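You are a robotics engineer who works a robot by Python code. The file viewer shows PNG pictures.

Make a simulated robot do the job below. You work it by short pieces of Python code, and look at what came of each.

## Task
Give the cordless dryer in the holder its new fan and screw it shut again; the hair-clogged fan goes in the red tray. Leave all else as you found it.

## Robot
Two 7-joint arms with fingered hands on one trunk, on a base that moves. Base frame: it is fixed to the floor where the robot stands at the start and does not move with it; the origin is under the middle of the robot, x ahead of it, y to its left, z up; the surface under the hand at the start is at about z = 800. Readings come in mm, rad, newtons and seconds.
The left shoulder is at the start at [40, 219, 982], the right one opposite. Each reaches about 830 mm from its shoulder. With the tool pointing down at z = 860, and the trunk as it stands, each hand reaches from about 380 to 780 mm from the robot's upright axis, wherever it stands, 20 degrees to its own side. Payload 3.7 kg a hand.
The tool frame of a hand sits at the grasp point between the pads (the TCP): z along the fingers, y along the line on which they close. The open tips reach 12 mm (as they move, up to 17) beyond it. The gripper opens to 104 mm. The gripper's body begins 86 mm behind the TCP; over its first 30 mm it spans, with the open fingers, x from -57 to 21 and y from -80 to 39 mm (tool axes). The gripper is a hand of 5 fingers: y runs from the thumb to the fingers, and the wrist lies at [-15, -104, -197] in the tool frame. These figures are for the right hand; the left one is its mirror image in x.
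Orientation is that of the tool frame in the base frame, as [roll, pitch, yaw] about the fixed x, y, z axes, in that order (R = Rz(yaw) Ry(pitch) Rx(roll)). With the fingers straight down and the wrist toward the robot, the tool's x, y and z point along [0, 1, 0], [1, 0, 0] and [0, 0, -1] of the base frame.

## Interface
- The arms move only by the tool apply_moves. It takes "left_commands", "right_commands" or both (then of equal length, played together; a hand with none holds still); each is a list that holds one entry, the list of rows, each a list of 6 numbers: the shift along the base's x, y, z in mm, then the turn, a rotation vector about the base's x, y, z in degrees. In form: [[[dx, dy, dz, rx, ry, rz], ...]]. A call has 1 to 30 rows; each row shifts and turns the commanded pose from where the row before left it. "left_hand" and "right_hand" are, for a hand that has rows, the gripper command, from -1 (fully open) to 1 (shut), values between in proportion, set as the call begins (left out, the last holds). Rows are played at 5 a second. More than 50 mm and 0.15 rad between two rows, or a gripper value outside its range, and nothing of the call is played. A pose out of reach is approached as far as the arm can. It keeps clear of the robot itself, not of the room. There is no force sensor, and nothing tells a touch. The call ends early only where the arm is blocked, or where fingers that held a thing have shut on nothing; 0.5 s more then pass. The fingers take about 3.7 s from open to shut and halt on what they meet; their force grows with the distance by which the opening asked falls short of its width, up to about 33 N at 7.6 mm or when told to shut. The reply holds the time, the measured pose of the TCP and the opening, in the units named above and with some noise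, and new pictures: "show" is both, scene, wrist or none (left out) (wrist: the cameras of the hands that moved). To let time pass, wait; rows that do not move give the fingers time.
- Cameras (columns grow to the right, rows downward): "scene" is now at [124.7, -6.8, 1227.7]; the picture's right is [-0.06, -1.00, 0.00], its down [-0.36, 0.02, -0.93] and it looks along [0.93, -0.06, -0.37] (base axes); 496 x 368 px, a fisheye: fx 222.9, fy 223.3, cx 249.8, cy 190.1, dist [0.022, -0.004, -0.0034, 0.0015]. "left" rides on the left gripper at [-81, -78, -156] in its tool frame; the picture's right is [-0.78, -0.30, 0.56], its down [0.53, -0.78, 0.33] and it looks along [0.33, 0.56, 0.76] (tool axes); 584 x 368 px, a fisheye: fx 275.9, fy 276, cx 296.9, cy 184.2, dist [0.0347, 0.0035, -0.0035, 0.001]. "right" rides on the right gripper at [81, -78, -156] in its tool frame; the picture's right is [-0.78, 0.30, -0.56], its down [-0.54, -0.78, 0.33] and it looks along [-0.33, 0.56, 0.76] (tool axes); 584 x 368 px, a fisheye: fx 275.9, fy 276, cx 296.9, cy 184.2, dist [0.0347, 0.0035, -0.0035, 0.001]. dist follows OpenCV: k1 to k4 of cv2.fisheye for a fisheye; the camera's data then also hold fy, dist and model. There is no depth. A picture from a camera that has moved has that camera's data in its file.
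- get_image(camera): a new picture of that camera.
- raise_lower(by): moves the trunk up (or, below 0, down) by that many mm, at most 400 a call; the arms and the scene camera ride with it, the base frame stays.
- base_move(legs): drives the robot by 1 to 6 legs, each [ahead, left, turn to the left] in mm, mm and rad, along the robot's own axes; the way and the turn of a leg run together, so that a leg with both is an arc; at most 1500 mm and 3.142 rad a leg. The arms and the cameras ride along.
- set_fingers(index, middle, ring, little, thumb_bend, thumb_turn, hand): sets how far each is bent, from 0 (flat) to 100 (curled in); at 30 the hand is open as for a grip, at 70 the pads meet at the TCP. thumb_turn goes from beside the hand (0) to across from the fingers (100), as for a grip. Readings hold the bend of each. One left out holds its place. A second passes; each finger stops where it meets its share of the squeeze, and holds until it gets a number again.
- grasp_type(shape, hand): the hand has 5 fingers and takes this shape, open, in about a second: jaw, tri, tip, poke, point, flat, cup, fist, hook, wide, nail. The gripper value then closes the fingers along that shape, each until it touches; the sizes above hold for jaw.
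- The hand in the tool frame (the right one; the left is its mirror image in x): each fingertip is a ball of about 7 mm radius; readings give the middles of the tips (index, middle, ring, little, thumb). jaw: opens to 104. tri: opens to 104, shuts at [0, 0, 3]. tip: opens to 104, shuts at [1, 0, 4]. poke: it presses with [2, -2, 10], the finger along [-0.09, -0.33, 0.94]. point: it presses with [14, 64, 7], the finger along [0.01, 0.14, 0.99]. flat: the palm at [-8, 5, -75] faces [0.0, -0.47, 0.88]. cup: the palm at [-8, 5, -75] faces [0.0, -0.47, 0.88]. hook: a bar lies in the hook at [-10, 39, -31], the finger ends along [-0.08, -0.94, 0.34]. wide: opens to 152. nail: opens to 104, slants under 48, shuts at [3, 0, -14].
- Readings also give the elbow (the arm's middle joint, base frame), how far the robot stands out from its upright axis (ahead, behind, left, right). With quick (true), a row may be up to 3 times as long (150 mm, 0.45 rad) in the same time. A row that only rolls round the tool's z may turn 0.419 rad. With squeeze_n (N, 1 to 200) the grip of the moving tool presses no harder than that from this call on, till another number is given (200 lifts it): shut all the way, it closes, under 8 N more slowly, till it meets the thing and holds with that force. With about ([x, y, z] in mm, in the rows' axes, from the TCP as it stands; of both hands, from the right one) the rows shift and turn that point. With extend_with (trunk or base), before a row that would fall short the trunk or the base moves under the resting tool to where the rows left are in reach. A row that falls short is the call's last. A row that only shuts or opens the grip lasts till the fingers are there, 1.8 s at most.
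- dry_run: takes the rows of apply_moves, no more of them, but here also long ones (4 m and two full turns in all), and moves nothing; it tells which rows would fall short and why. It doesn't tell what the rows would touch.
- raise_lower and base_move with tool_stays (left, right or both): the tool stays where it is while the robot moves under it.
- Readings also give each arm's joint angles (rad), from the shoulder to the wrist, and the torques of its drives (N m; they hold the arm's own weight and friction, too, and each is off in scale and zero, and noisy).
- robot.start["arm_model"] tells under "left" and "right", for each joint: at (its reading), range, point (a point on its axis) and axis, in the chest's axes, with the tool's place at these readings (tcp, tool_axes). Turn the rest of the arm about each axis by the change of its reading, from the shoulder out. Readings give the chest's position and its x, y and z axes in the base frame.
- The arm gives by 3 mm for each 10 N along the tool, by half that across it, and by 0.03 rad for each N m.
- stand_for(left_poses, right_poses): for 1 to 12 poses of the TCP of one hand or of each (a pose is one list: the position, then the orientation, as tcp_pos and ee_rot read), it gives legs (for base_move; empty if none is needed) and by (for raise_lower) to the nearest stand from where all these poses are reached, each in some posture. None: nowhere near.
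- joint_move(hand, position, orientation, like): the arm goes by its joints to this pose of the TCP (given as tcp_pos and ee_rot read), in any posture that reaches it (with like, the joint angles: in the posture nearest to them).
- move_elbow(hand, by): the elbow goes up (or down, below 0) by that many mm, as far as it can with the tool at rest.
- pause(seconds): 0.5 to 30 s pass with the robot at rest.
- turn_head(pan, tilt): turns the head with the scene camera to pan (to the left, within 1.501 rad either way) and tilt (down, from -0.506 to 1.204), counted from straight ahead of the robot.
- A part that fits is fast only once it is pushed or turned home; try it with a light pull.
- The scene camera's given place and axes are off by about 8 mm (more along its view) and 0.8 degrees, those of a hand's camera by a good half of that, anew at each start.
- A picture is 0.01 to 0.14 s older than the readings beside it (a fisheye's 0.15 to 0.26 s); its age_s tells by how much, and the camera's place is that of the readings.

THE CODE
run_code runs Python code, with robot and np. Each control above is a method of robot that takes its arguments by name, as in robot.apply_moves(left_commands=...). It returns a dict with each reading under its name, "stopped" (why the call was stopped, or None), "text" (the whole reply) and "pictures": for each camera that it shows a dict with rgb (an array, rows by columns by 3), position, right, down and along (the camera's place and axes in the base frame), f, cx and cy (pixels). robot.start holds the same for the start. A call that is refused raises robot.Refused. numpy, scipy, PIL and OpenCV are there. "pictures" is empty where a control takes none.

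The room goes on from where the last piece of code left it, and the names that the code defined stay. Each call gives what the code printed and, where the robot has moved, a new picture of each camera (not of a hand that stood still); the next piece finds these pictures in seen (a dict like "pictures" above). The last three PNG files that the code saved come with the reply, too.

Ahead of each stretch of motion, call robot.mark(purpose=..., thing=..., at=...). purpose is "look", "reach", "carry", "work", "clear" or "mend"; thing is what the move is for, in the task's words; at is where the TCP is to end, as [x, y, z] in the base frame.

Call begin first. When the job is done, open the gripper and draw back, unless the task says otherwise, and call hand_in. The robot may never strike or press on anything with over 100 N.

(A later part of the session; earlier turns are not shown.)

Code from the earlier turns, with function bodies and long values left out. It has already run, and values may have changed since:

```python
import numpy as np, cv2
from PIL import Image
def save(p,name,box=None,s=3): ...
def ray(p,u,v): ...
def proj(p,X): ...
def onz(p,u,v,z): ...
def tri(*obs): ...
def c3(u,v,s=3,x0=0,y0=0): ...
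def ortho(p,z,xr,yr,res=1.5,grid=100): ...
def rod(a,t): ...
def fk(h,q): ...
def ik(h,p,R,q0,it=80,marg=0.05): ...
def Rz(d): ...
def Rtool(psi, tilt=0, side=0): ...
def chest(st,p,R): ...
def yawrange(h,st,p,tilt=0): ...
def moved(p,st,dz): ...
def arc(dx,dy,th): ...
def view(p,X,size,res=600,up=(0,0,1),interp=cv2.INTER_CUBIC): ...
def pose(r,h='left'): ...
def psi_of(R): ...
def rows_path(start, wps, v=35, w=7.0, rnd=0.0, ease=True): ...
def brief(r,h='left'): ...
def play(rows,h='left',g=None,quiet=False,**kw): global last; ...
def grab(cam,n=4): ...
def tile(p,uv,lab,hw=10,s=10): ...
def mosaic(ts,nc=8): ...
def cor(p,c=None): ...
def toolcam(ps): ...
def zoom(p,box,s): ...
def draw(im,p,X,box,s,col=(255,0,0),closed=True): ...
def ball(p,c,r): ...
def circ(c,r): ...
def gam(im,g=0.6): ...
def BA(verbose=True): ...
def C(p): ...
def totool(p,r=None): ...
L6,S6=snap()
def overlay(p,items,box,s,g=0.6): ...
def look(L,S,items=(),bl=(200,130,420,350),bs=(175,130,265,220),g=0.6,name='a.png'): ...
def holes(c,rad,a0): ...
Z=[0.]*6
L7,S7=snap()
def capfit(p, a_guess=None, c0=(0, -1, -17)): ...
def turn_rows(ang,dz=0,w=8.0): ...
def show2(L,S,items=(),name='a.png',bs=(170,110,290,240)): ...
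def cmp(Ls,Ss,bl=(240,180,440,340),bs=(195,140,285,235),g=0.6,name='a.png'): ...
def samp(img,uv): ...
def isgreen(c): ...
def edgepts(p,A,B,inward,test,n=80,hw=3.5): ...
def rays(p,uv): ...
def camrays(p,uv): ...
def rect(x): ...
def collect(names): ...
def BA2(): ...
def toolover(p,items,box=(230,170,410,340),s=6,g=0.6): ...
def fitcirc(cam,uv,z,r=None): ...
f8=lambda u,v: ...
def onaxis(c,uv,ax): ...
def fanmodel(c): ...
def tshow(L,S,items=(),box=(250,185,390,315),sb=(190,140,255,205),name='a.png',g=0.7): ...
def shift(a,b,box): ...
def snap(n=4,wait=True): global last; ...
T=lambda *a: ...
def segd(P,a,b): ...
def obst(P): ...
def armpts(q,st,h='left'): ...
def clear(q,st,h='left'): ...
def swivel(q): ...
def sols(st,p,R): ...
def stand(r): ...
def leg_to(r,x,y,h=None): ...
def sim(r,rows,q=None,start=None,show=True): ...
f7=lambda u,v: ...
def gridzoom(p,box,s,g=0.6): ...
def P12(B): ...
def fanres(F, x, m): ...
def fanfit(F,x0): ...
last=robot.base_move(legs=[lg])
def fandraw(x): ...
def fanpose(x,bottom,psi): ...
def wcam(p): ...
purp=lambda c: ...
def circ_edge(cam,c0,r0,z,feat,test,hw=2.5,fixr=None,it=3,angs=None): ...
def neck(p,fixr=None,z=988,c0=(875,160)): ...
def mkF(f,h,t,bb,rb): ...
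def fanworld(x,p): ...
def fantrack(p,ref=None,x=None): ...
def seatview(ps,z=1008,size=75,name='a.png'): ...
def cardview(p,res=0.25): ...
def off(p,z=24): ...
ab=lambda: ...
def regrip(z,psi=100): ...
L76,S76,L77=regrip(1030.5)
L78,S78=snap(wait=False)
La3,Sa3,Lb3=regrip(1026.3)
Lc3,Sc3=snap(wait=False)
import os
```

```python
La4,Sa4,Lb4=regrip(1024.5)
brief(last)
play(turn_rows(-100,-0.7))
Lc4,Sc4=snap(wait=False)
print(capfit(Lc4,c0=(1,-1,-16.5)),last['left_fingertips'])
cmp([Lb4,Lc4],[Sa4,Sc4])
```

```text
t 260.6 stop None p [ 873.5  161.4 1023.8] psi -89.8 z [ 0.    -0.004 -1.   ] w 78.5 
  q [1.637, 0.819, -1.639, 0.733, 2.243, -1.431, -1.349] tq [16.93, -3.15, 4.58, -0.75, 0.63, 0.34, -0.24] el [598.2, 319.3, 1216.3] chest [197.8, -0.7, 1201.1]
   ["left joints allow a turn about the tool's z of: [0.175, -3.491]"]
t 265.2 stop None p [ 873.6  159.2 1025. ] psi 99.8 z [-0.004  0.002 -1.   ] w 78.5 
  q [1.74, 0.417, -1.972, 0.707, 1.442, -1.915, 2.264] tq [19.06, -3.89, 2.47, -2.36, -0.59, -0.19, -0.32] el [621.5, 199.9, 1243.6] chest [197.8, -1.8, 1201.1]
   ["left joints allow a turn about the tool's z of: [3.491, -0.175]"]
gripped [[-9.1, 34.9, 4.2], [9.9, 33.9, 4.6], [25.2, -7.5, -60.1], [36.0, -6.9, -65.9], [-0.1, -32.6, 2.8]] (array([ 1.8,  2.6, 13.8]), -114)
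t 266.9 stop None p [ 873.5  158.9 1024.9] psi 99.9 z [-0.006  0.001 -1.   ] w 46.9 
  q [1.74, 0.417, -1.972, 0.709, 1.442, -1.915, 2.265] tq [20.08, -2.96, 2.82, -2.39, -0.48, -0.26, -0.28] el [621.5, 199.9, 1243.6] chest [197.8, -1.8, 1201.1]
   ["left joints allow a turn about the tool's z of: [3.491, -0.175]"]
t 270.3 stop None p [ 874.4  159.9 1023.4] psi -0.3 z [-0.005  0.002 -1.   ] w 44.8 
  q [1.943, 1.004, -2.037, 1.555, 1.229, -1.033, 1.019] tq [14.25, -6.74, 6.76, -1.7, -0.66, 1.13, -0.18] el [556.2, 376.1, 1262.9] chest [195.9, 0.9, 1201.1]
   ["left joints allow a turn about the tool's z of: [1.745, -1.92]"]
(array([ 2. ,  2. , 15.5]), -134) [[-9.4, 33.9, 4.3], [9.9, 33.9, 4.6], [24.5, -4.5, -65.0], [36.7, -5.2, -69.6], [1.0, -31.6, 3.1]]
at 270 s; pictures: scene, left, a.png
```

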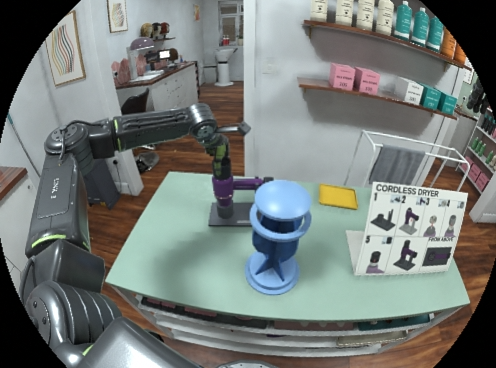

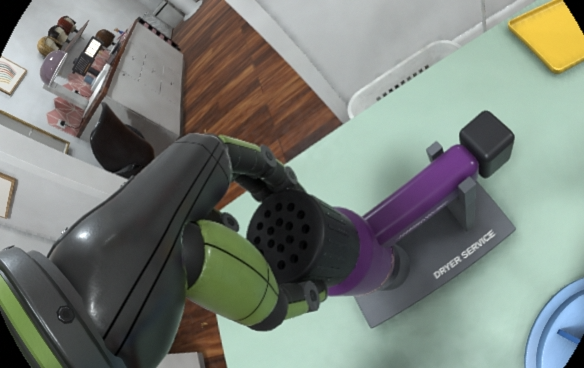

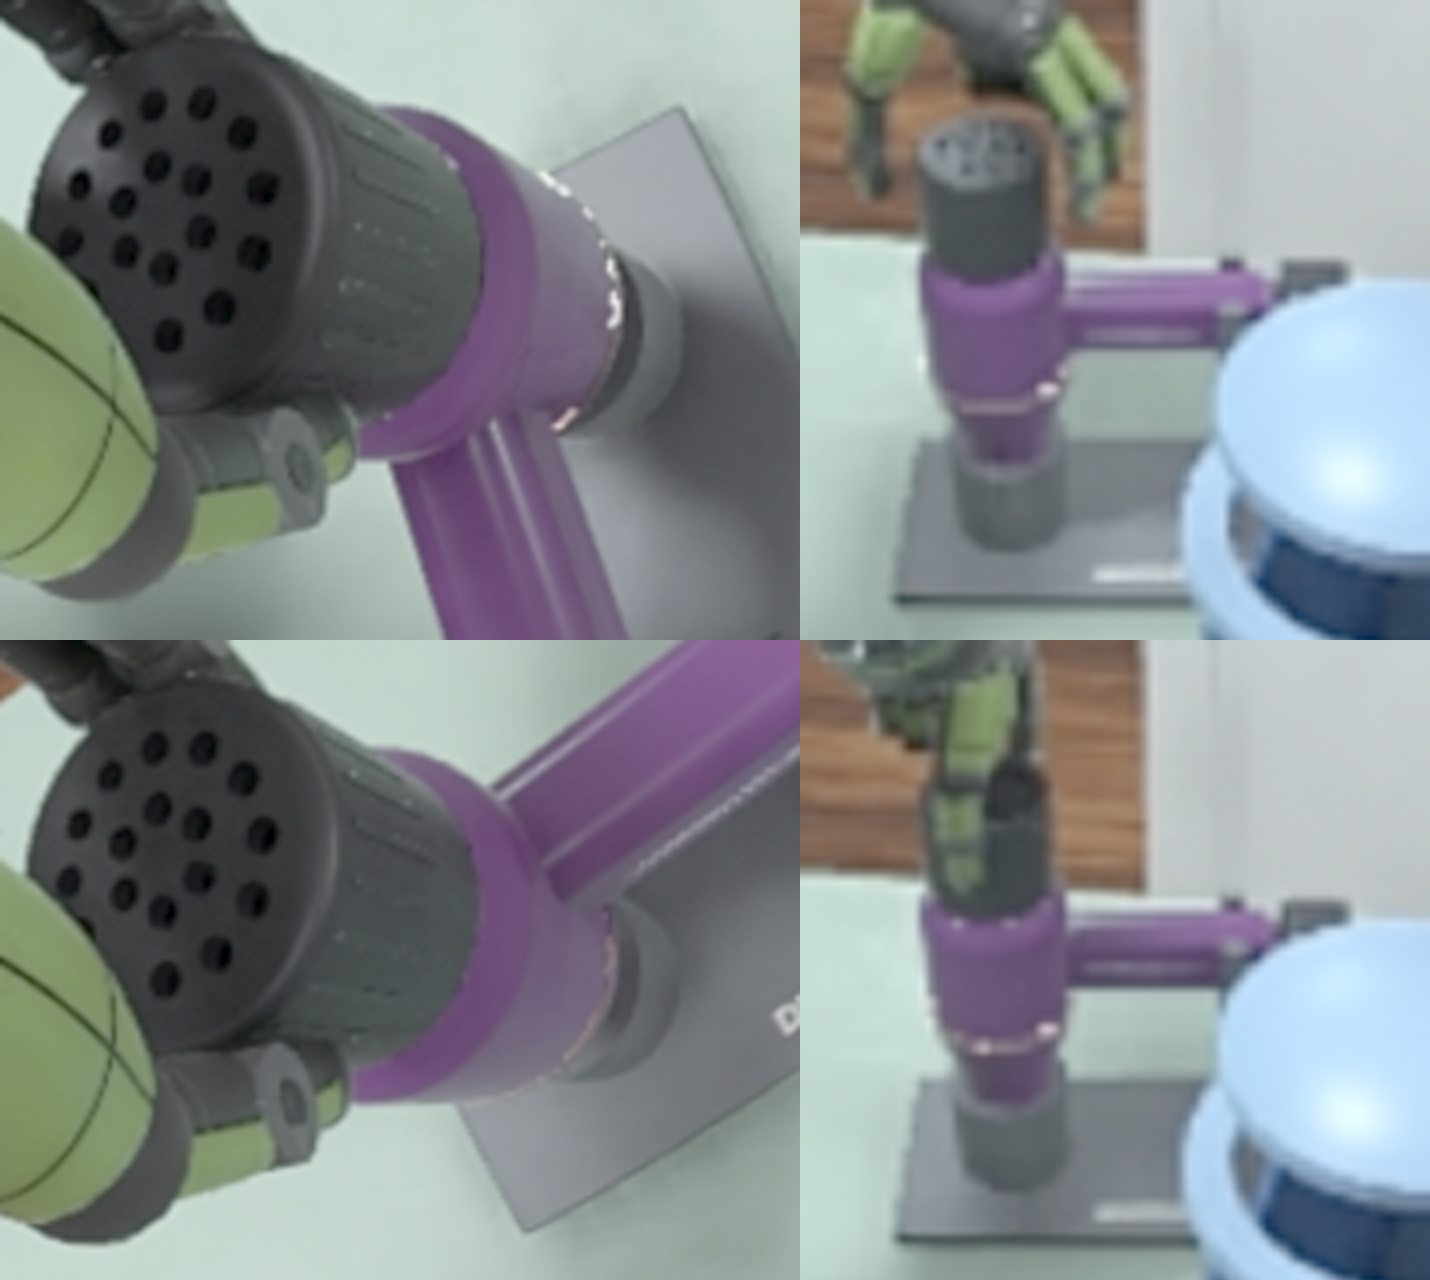

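```python
def slip(a,b):
    # angle between hole patterns in two hand pictures (local fit)
    fa=capfit(a,c0=(1,1,-16.5))[0];fb=capfit(b,c0=(1,1,-16.5))[0]
    return ((fb[2]-fa[2]+15)%30)-15
LL=[Lc4];SS=[Sc4];aim=0
for k in range(3):
    play([[0,0,-0.04,0,0,-7.5]]*4,quiet=True);aim-=30
    L_,S_=snap(wait=False);p,R=pose(last)
    s=slip(LL[-1],L_);LL.append(L_);SS.append(S_)
    print(aim,p,round(psi_of(R),1),last['left_joint torques'],'slip',round(s,1),last['left_fingertips'][0],last['left_fingertips'][4],last['stopped'])
    if last['stopped'] or abs(s)>4 or psi_of(R)-aim>1.0 or last['left_joint torques'][6]<-0.6:break
cmp(LL[-3:],SS[-3:])
```

```text
-30 [ 874.1  161.  1023.2] -30.1 [14.66, -7.33, 7.02, -0.67, 0.15, 1.57, -0.23] slip -0.2 [-9.4, 33.9, 4.3] [-0.3, -32.6, 2.9] None
-60 [ 877.1  161.9 1022.7] -59.5 [15.03, -6.46, 5.86, 1.11, 1.16, 0.5, -0.41] slip -9.5 [-7.9, 34.7, 4.2] [-7.3, -33.0, 1.6] None
at 273 s; pictures: scene, left, a.png
```

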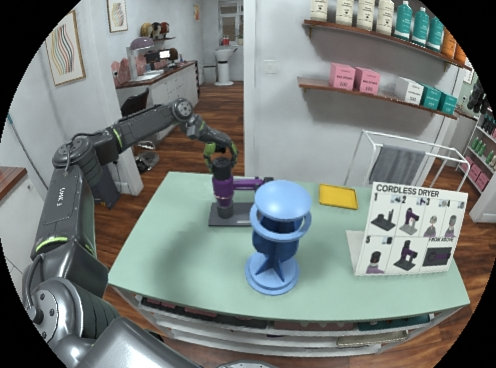

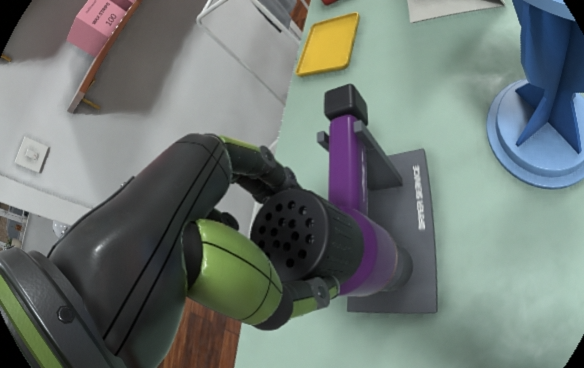

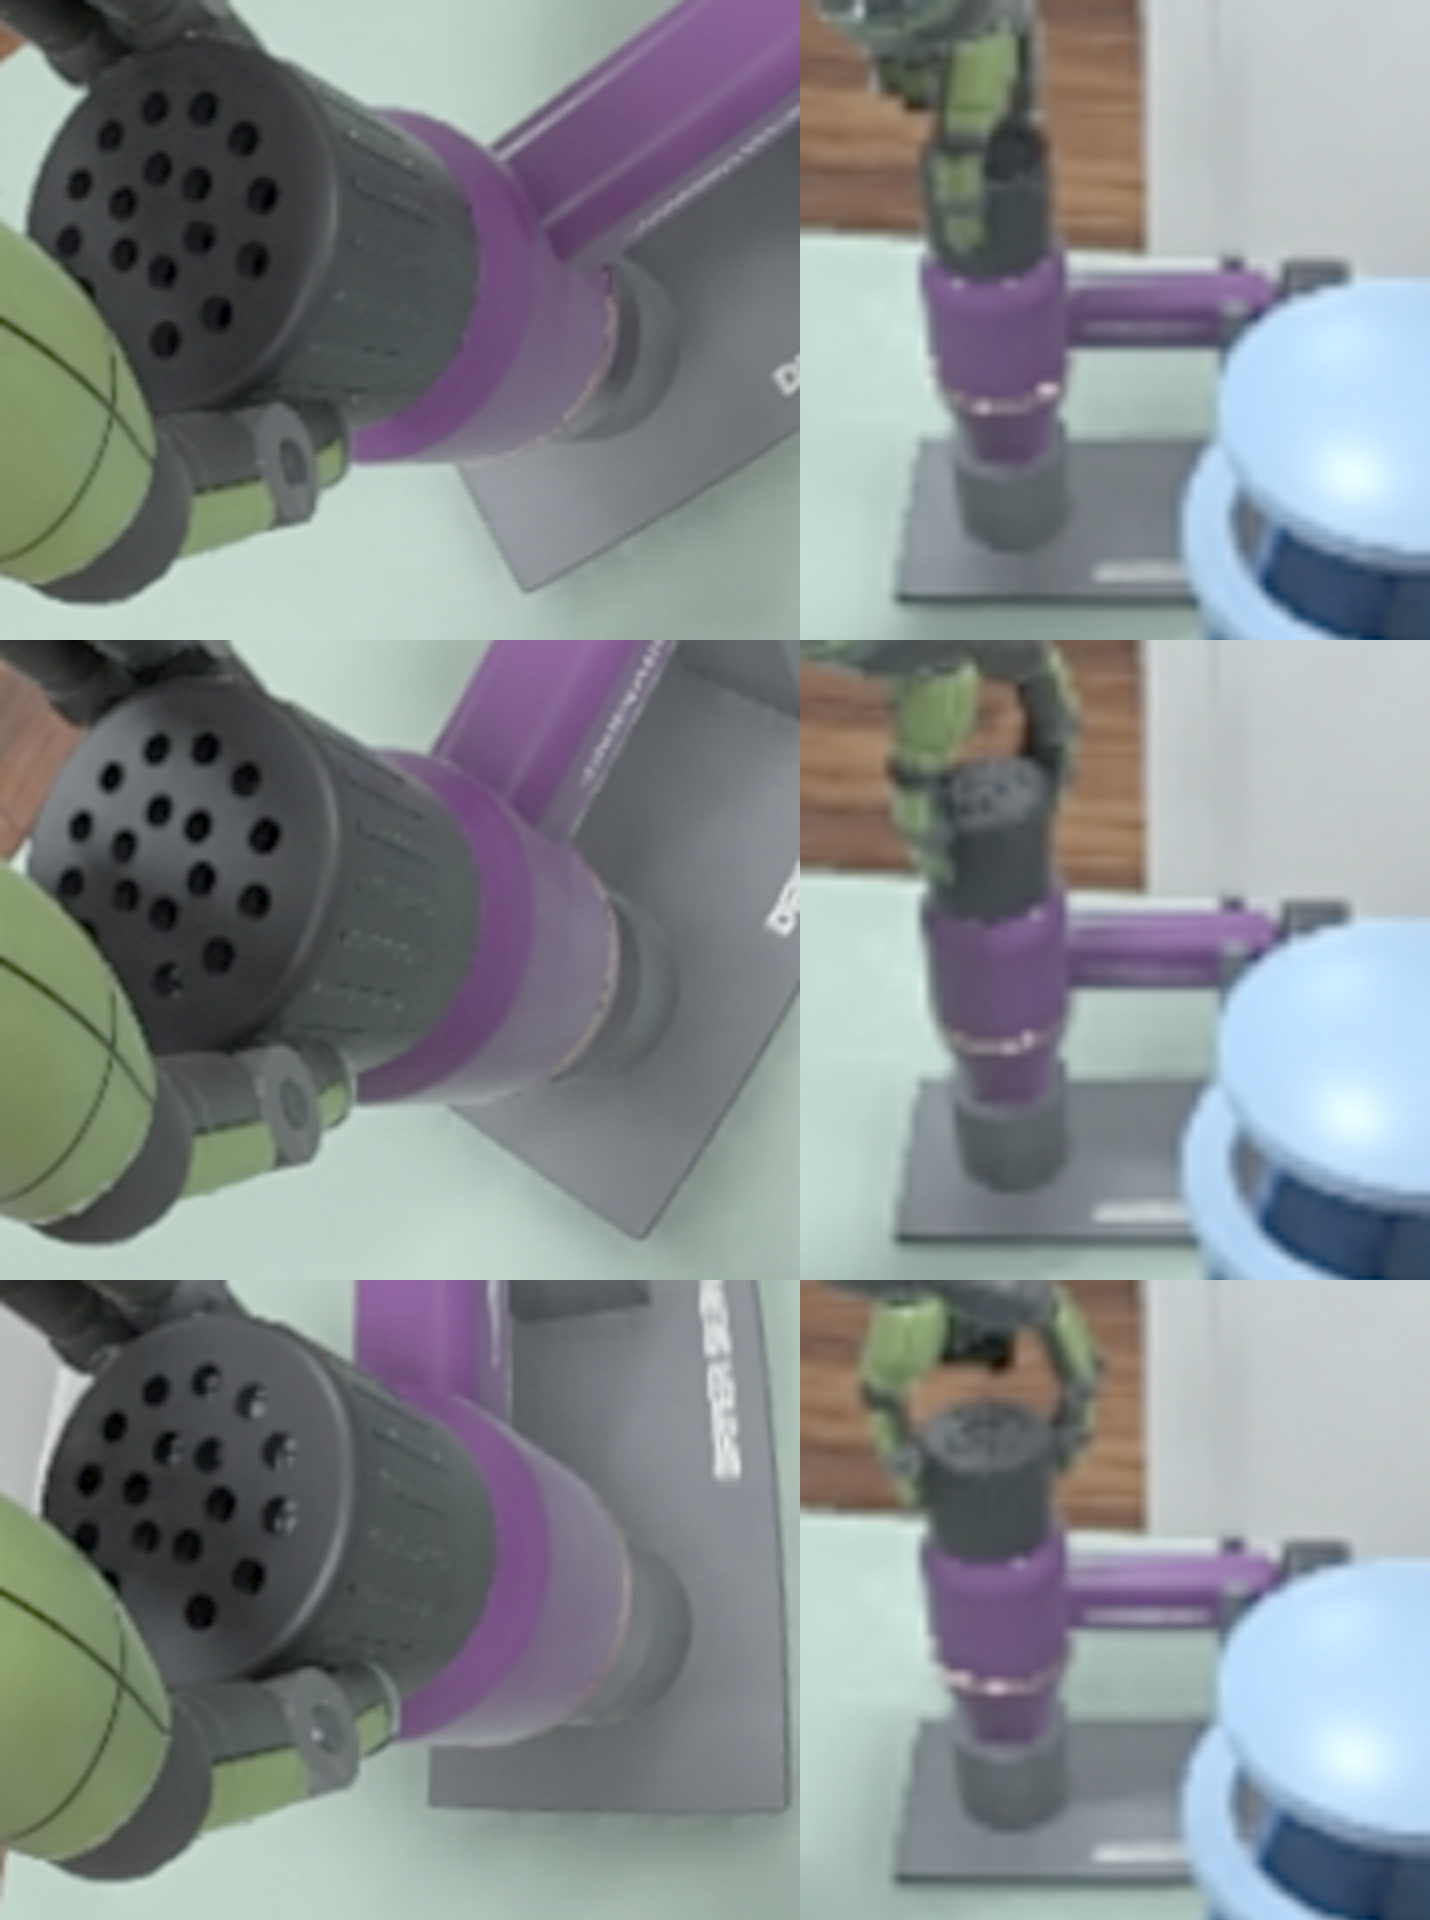

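```python
play([[0,0,0,0,0,-4]]*3,quiet=True);aim-=12
L_,S_=snap(wait=False);p,R=pose(last)
s=slip(LL[-1],L_);LL.append(L_);SS.append(S_)
print(aim,p,round(psi_of(R),1),last['left_joint torques'],'slip',round(s,1),last['left_fingertips'],last['stopped'])
cmp(LL[-3:],SS[-3:])
```

```text
-72 [ 877.5  161.6 1022.8] -69.8 [15.2, -6.89, 5.6, 1.67, 1.22, -0.2, -1.11] slip -9.7 [[-6.0, 34.0, 4.0], [11.0, 31.4, 4.5], [24.7, -3.7, -64.8], [36.8, -4.5, -71.1], [-9.8, -32.5, 2.9]] None
at 274 s; pictures: scene, left, a.png
```

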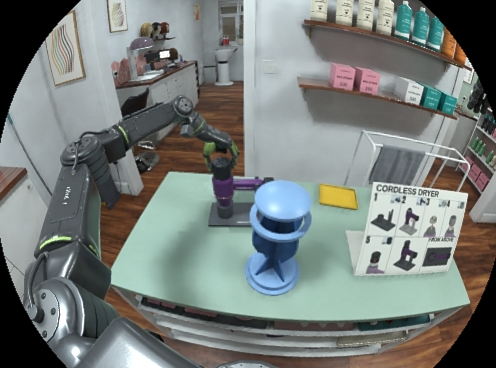

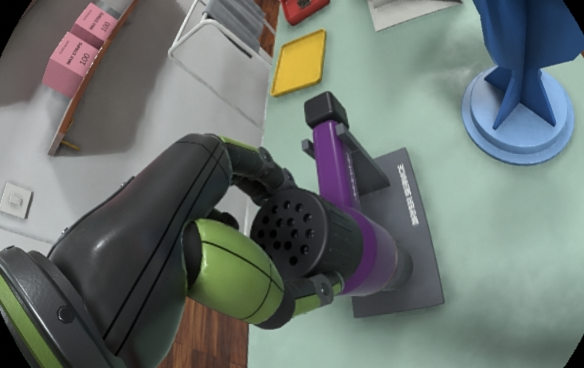

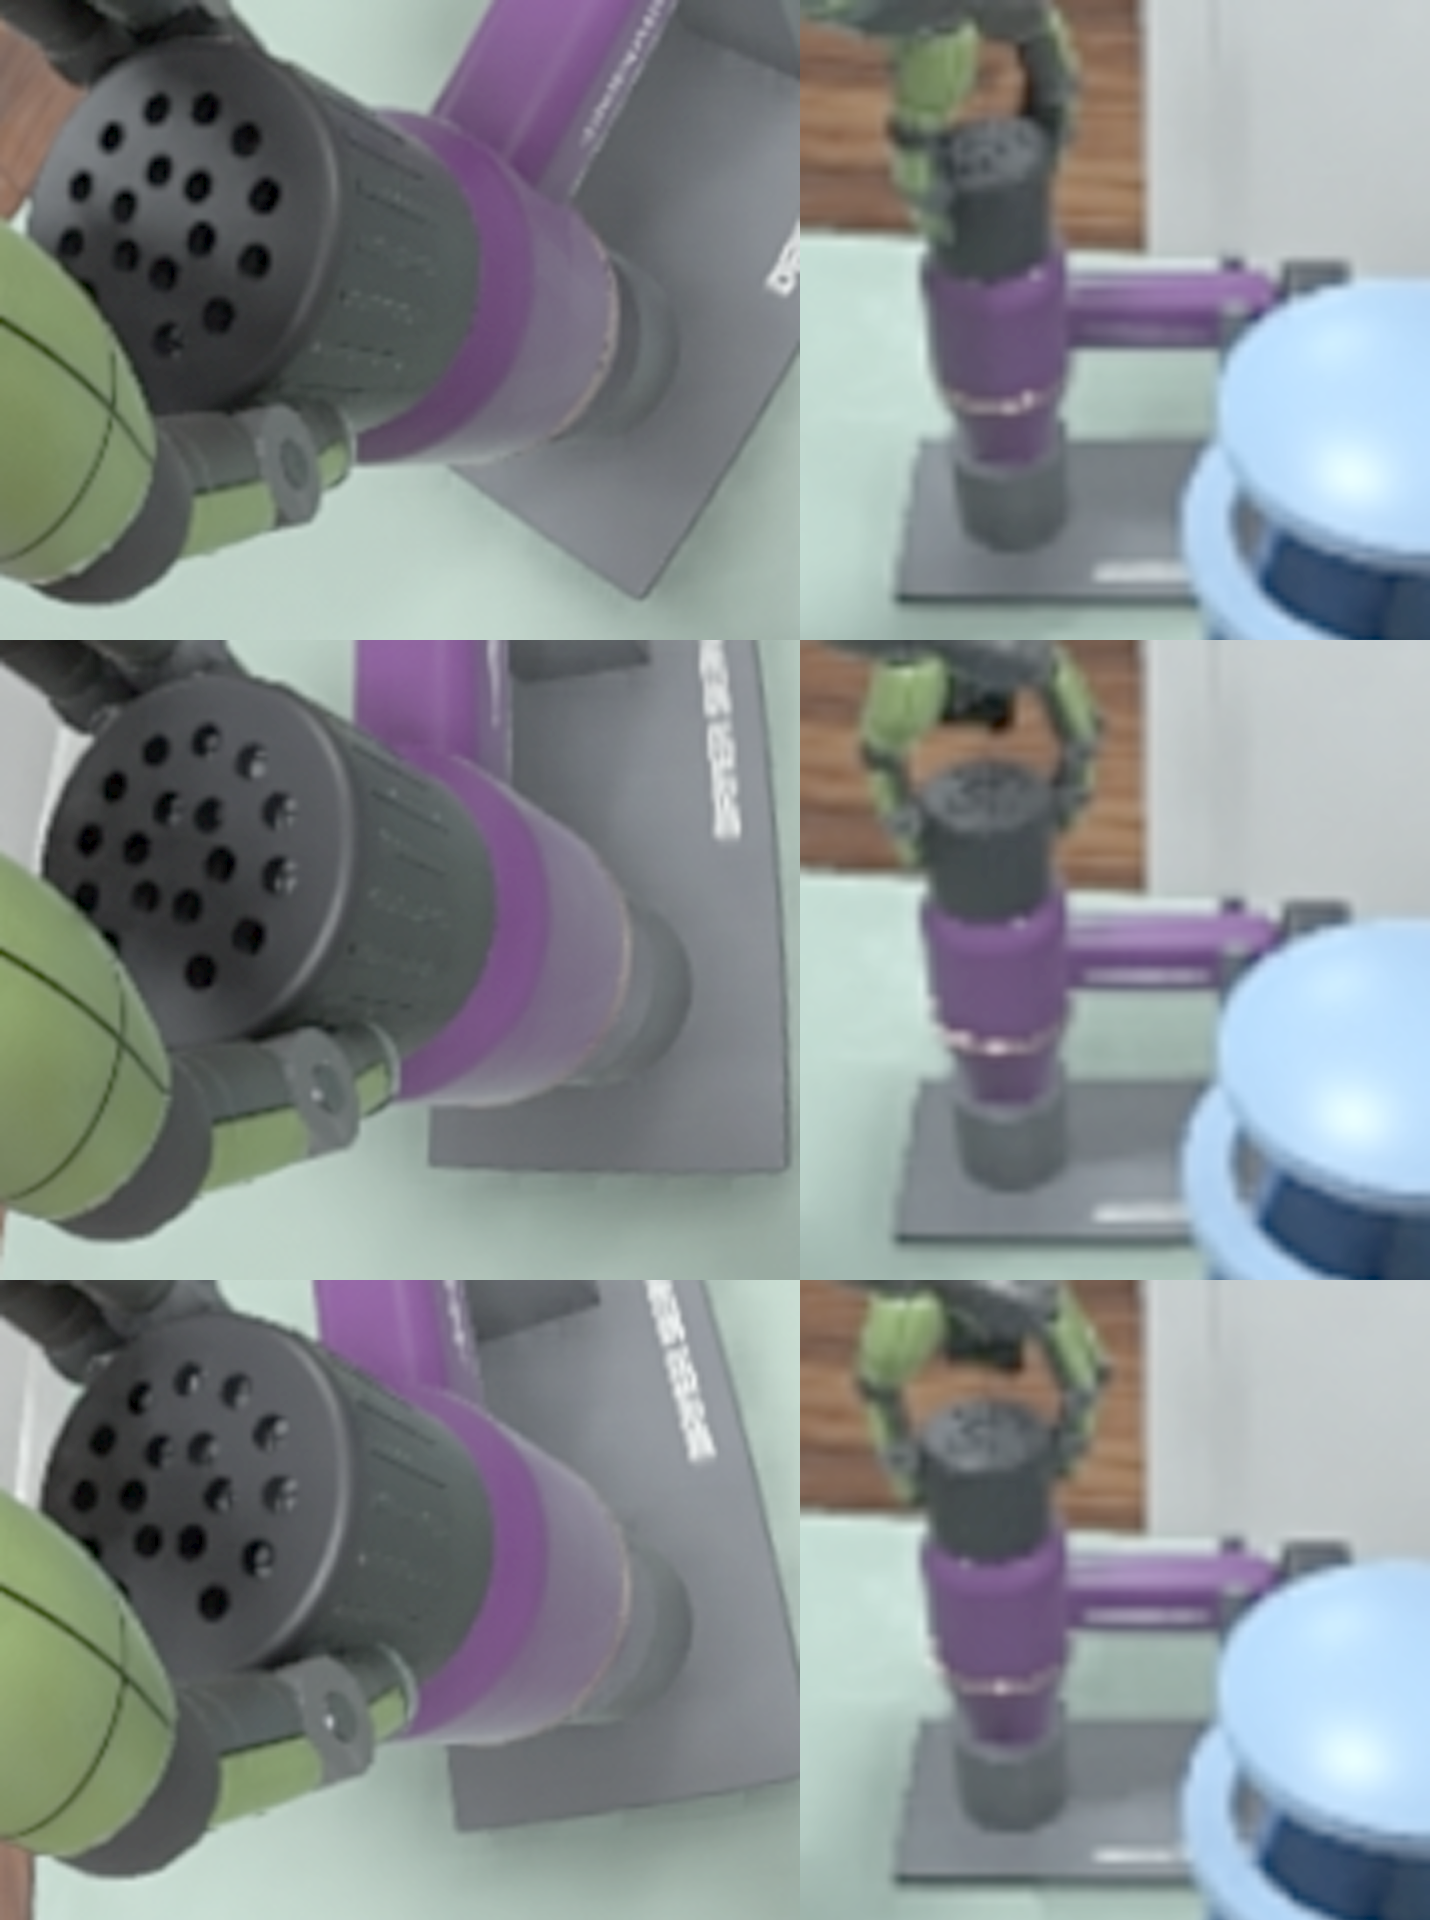

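```python
robot.mark(purpose="clear",thing="the dryer's cap, screwed shut",at=[765,275,1200])
play([Z],g=-0.55,quiet=True);brief(last)
Lo,So=snap(wait=False)
p0,R0_=pose(last)
rows=rows_path((p0,R0_),[(p0+np.array([0,0,70.]),R0_),(np.array([765,275,1200.]),Rtool(0))])
print(len(rows));print(np.round(rows,1))
print(robot.dry_run(left_commands=[rows[:30]])['text'][:600])
cmp([Lo,L6],[So,S6])
```

```text
t 275.0 stop None p [ 873.9  159.1 1022. ] psi -72.1 z [ 0.001 -0.001 -1.   ] w 80.5 
  q [1.689, 0.956, -1.719, 1.023, 2.175, -1.155, -0.97] tq [16.14, -3.54, 5.39, -1.09, 0.51, 0.49, -0.26] el [575.2, 359.5, 1225.2] chest [197.6, -0.5, 1201.6]
   ["left joints allow a turn about the tool's z of: [0.524, -3.142]"]
14
[[  0.    0.   13.9   0.    0.    0. ]
 [  0.    0.   27.8   0.    0.    0. ]
 [ -1.9   2.   30.3   0.    0.    1.3]
 [-10.5  11.2  10.4   0.    0.    6.9]
 [-10.5  11.2  10.4   0.    0.    6.9]
 [-10.5  11.2  10.4   0.    0.    6.9]
 [-10.5  11.2  10.4   0.    0.    6.9]
 [-10.5  11.2  10.4   0.    0.    6.9]
 [-10.5  11.2  10.4   0.    0.    6.9]
 [-10.5  11.2  10.4   0.    0.    6.9]
 [-10.5  11.2  10.4   0.    0.    6.9]
 [-10.5  11.2  10.4   0.    0.    6.9]
 [ -8.4   8.9   8.3   0.    0.    5.6]
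 [ -4.2   4.5   4.2   0.    0.    2.8]]
every row is in reach
left fingertips at the last pose, as now bent (base frame): [[812.0, 266.0, 1197.0], [812.0, 284.0, 1197.0], [759.0, 300.0, 1259.0], [756.0, 311.0, 1265.0], [716.0, 274.0, 1198.0]]
at 275 s; pictures: scene, left, a.png
```

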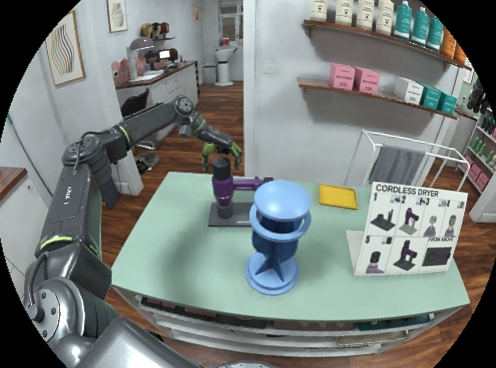

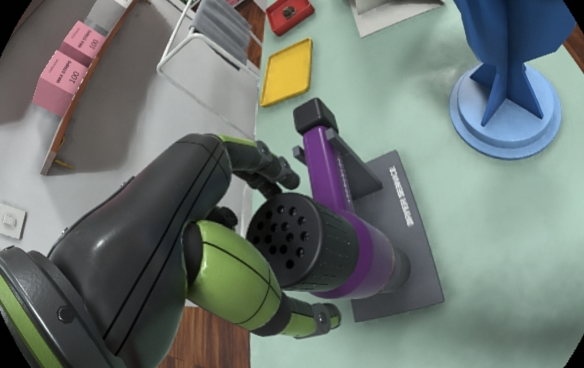

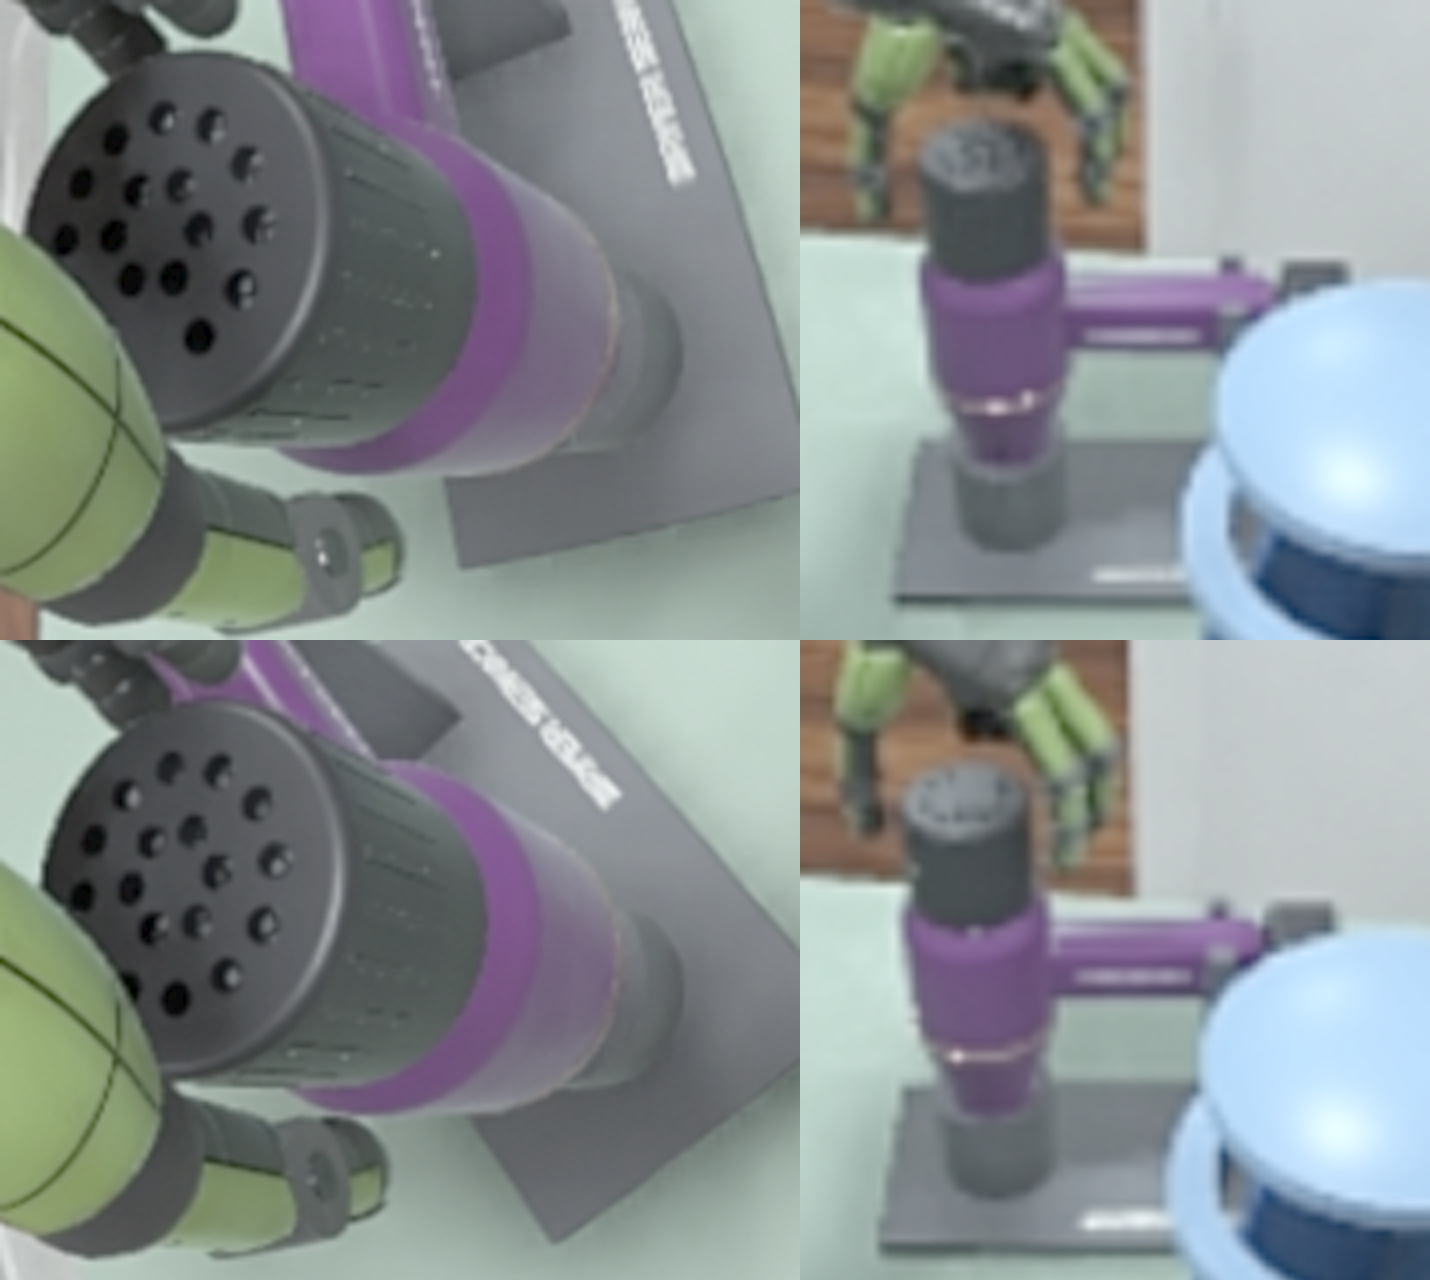

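```python
play(rows,g=-1)
Lf,Sf=snap(wait=False);Rf=grab('right',4)
Image.fromarray(np.clip(Lf['rgb'],0,255).astype(np.uint8)).resize((1460,920),Image.LANCZOS).save('fl.png')
Image.fromarray(np.clip(Rf['rgb'],0,255).astype(np.uint8)).resize((1460,920),Image.LANCZOS).save('fr.png')
Image.fromarray(np.clip(Sf['rgb'],0,255).astype(np.uint8)).crop((100,120,496,330)).resize((1584,840),Image.LANCZOS).save('fs.png')
```

```text
t 278.3 stop None p [ 764.4  274.1 1201. ] psi -0.0 z [ 0.001 -0.003 -1.   ] w 98.6 
  q [2.351, 1.37, -1.794, 1.78, 1.403, -1.581, 0.691] tq [9.91, -10.57, 5.69, -1.85, -0.44, 0.63, -0.36] el [465.8, 458.2, 1258.5] chest [197.4, 0.1, 1202.1]
   ["left joints allow a turn about the tool's z of: [1.92, -1.745]"]
at 278 s; pictures: scene, left, fl.png, fr.png, fs.png
```

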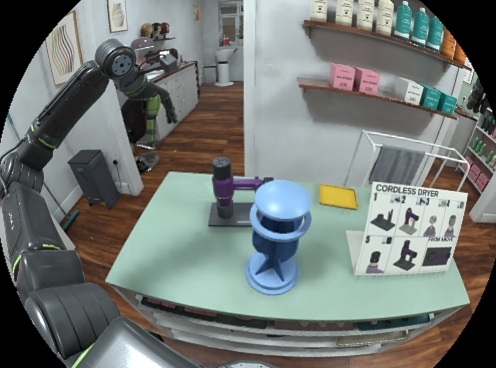

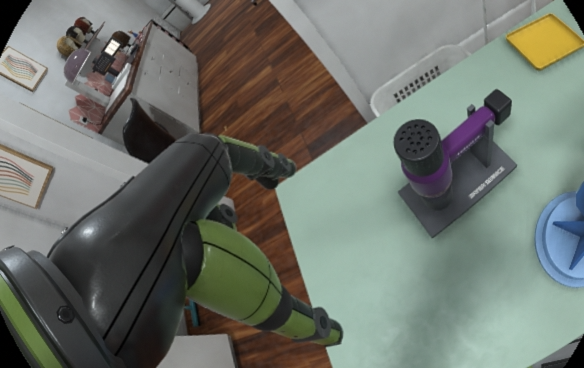

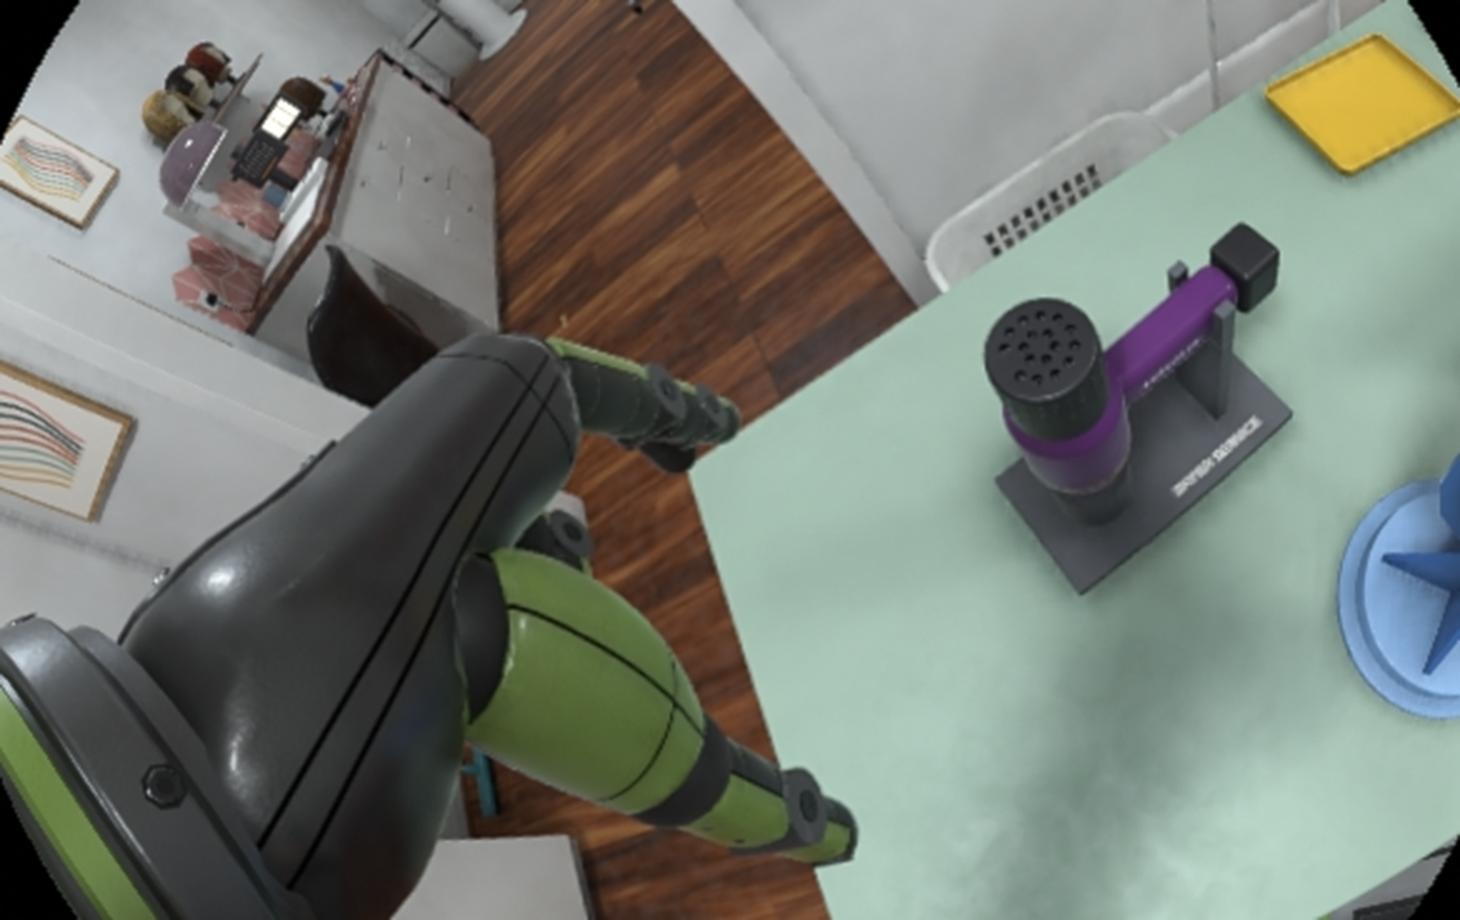

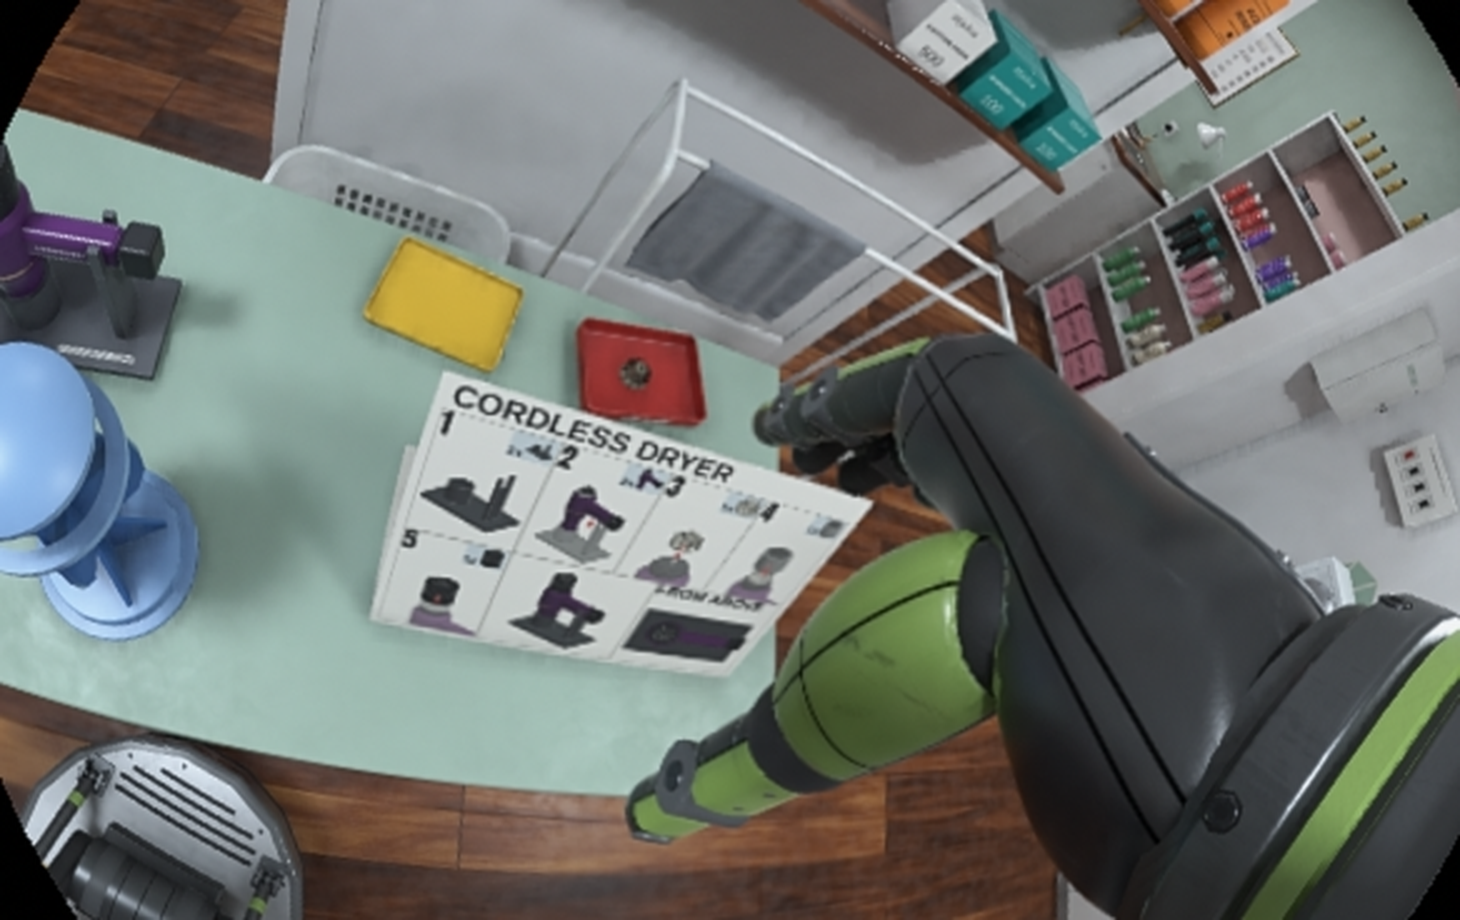

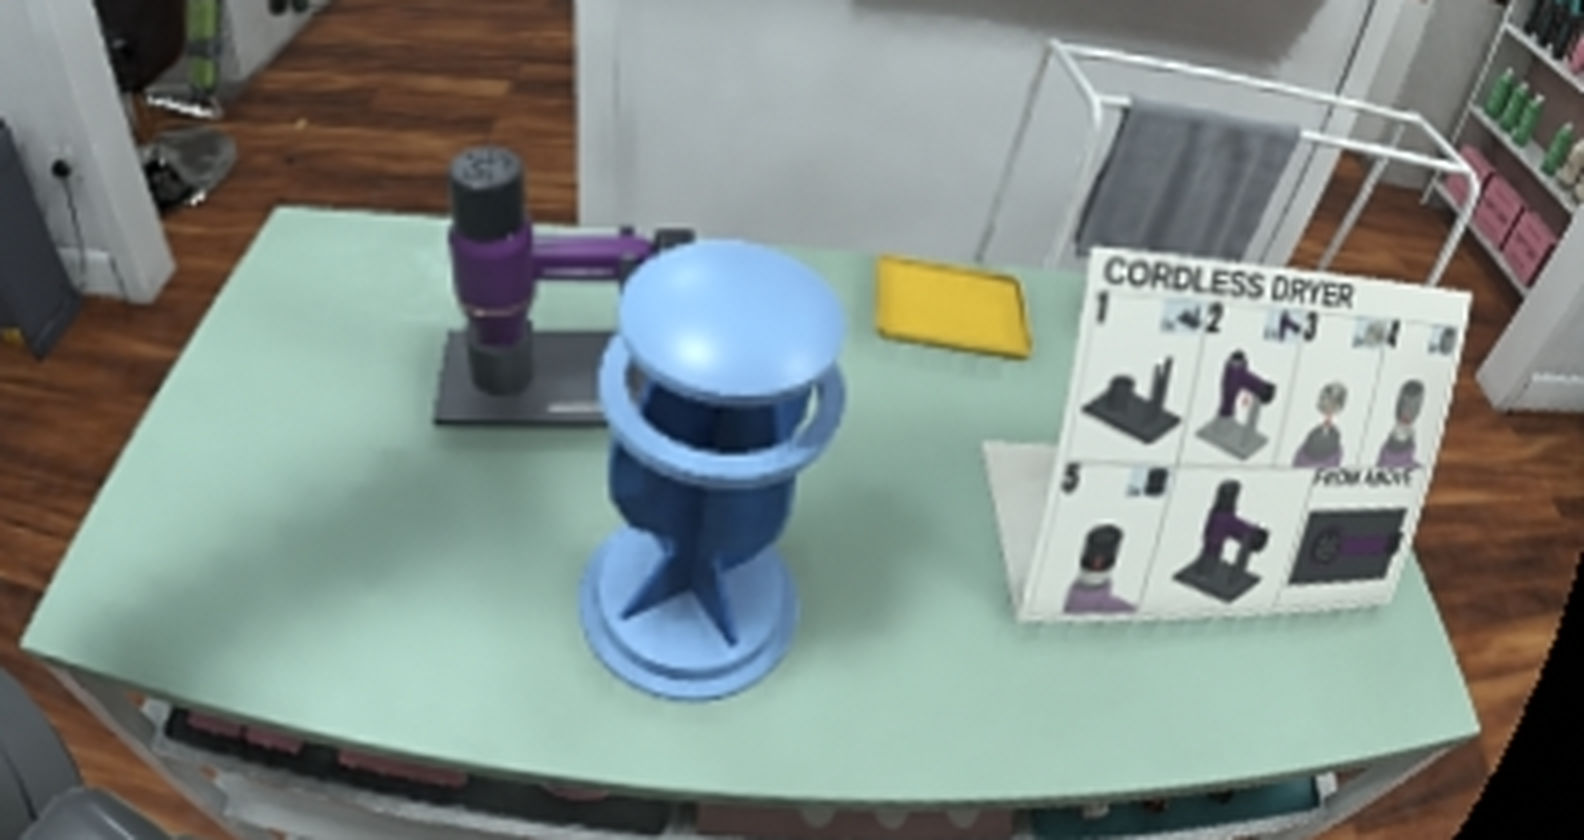

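Request:
hand_in()

```text
Handed in.
```

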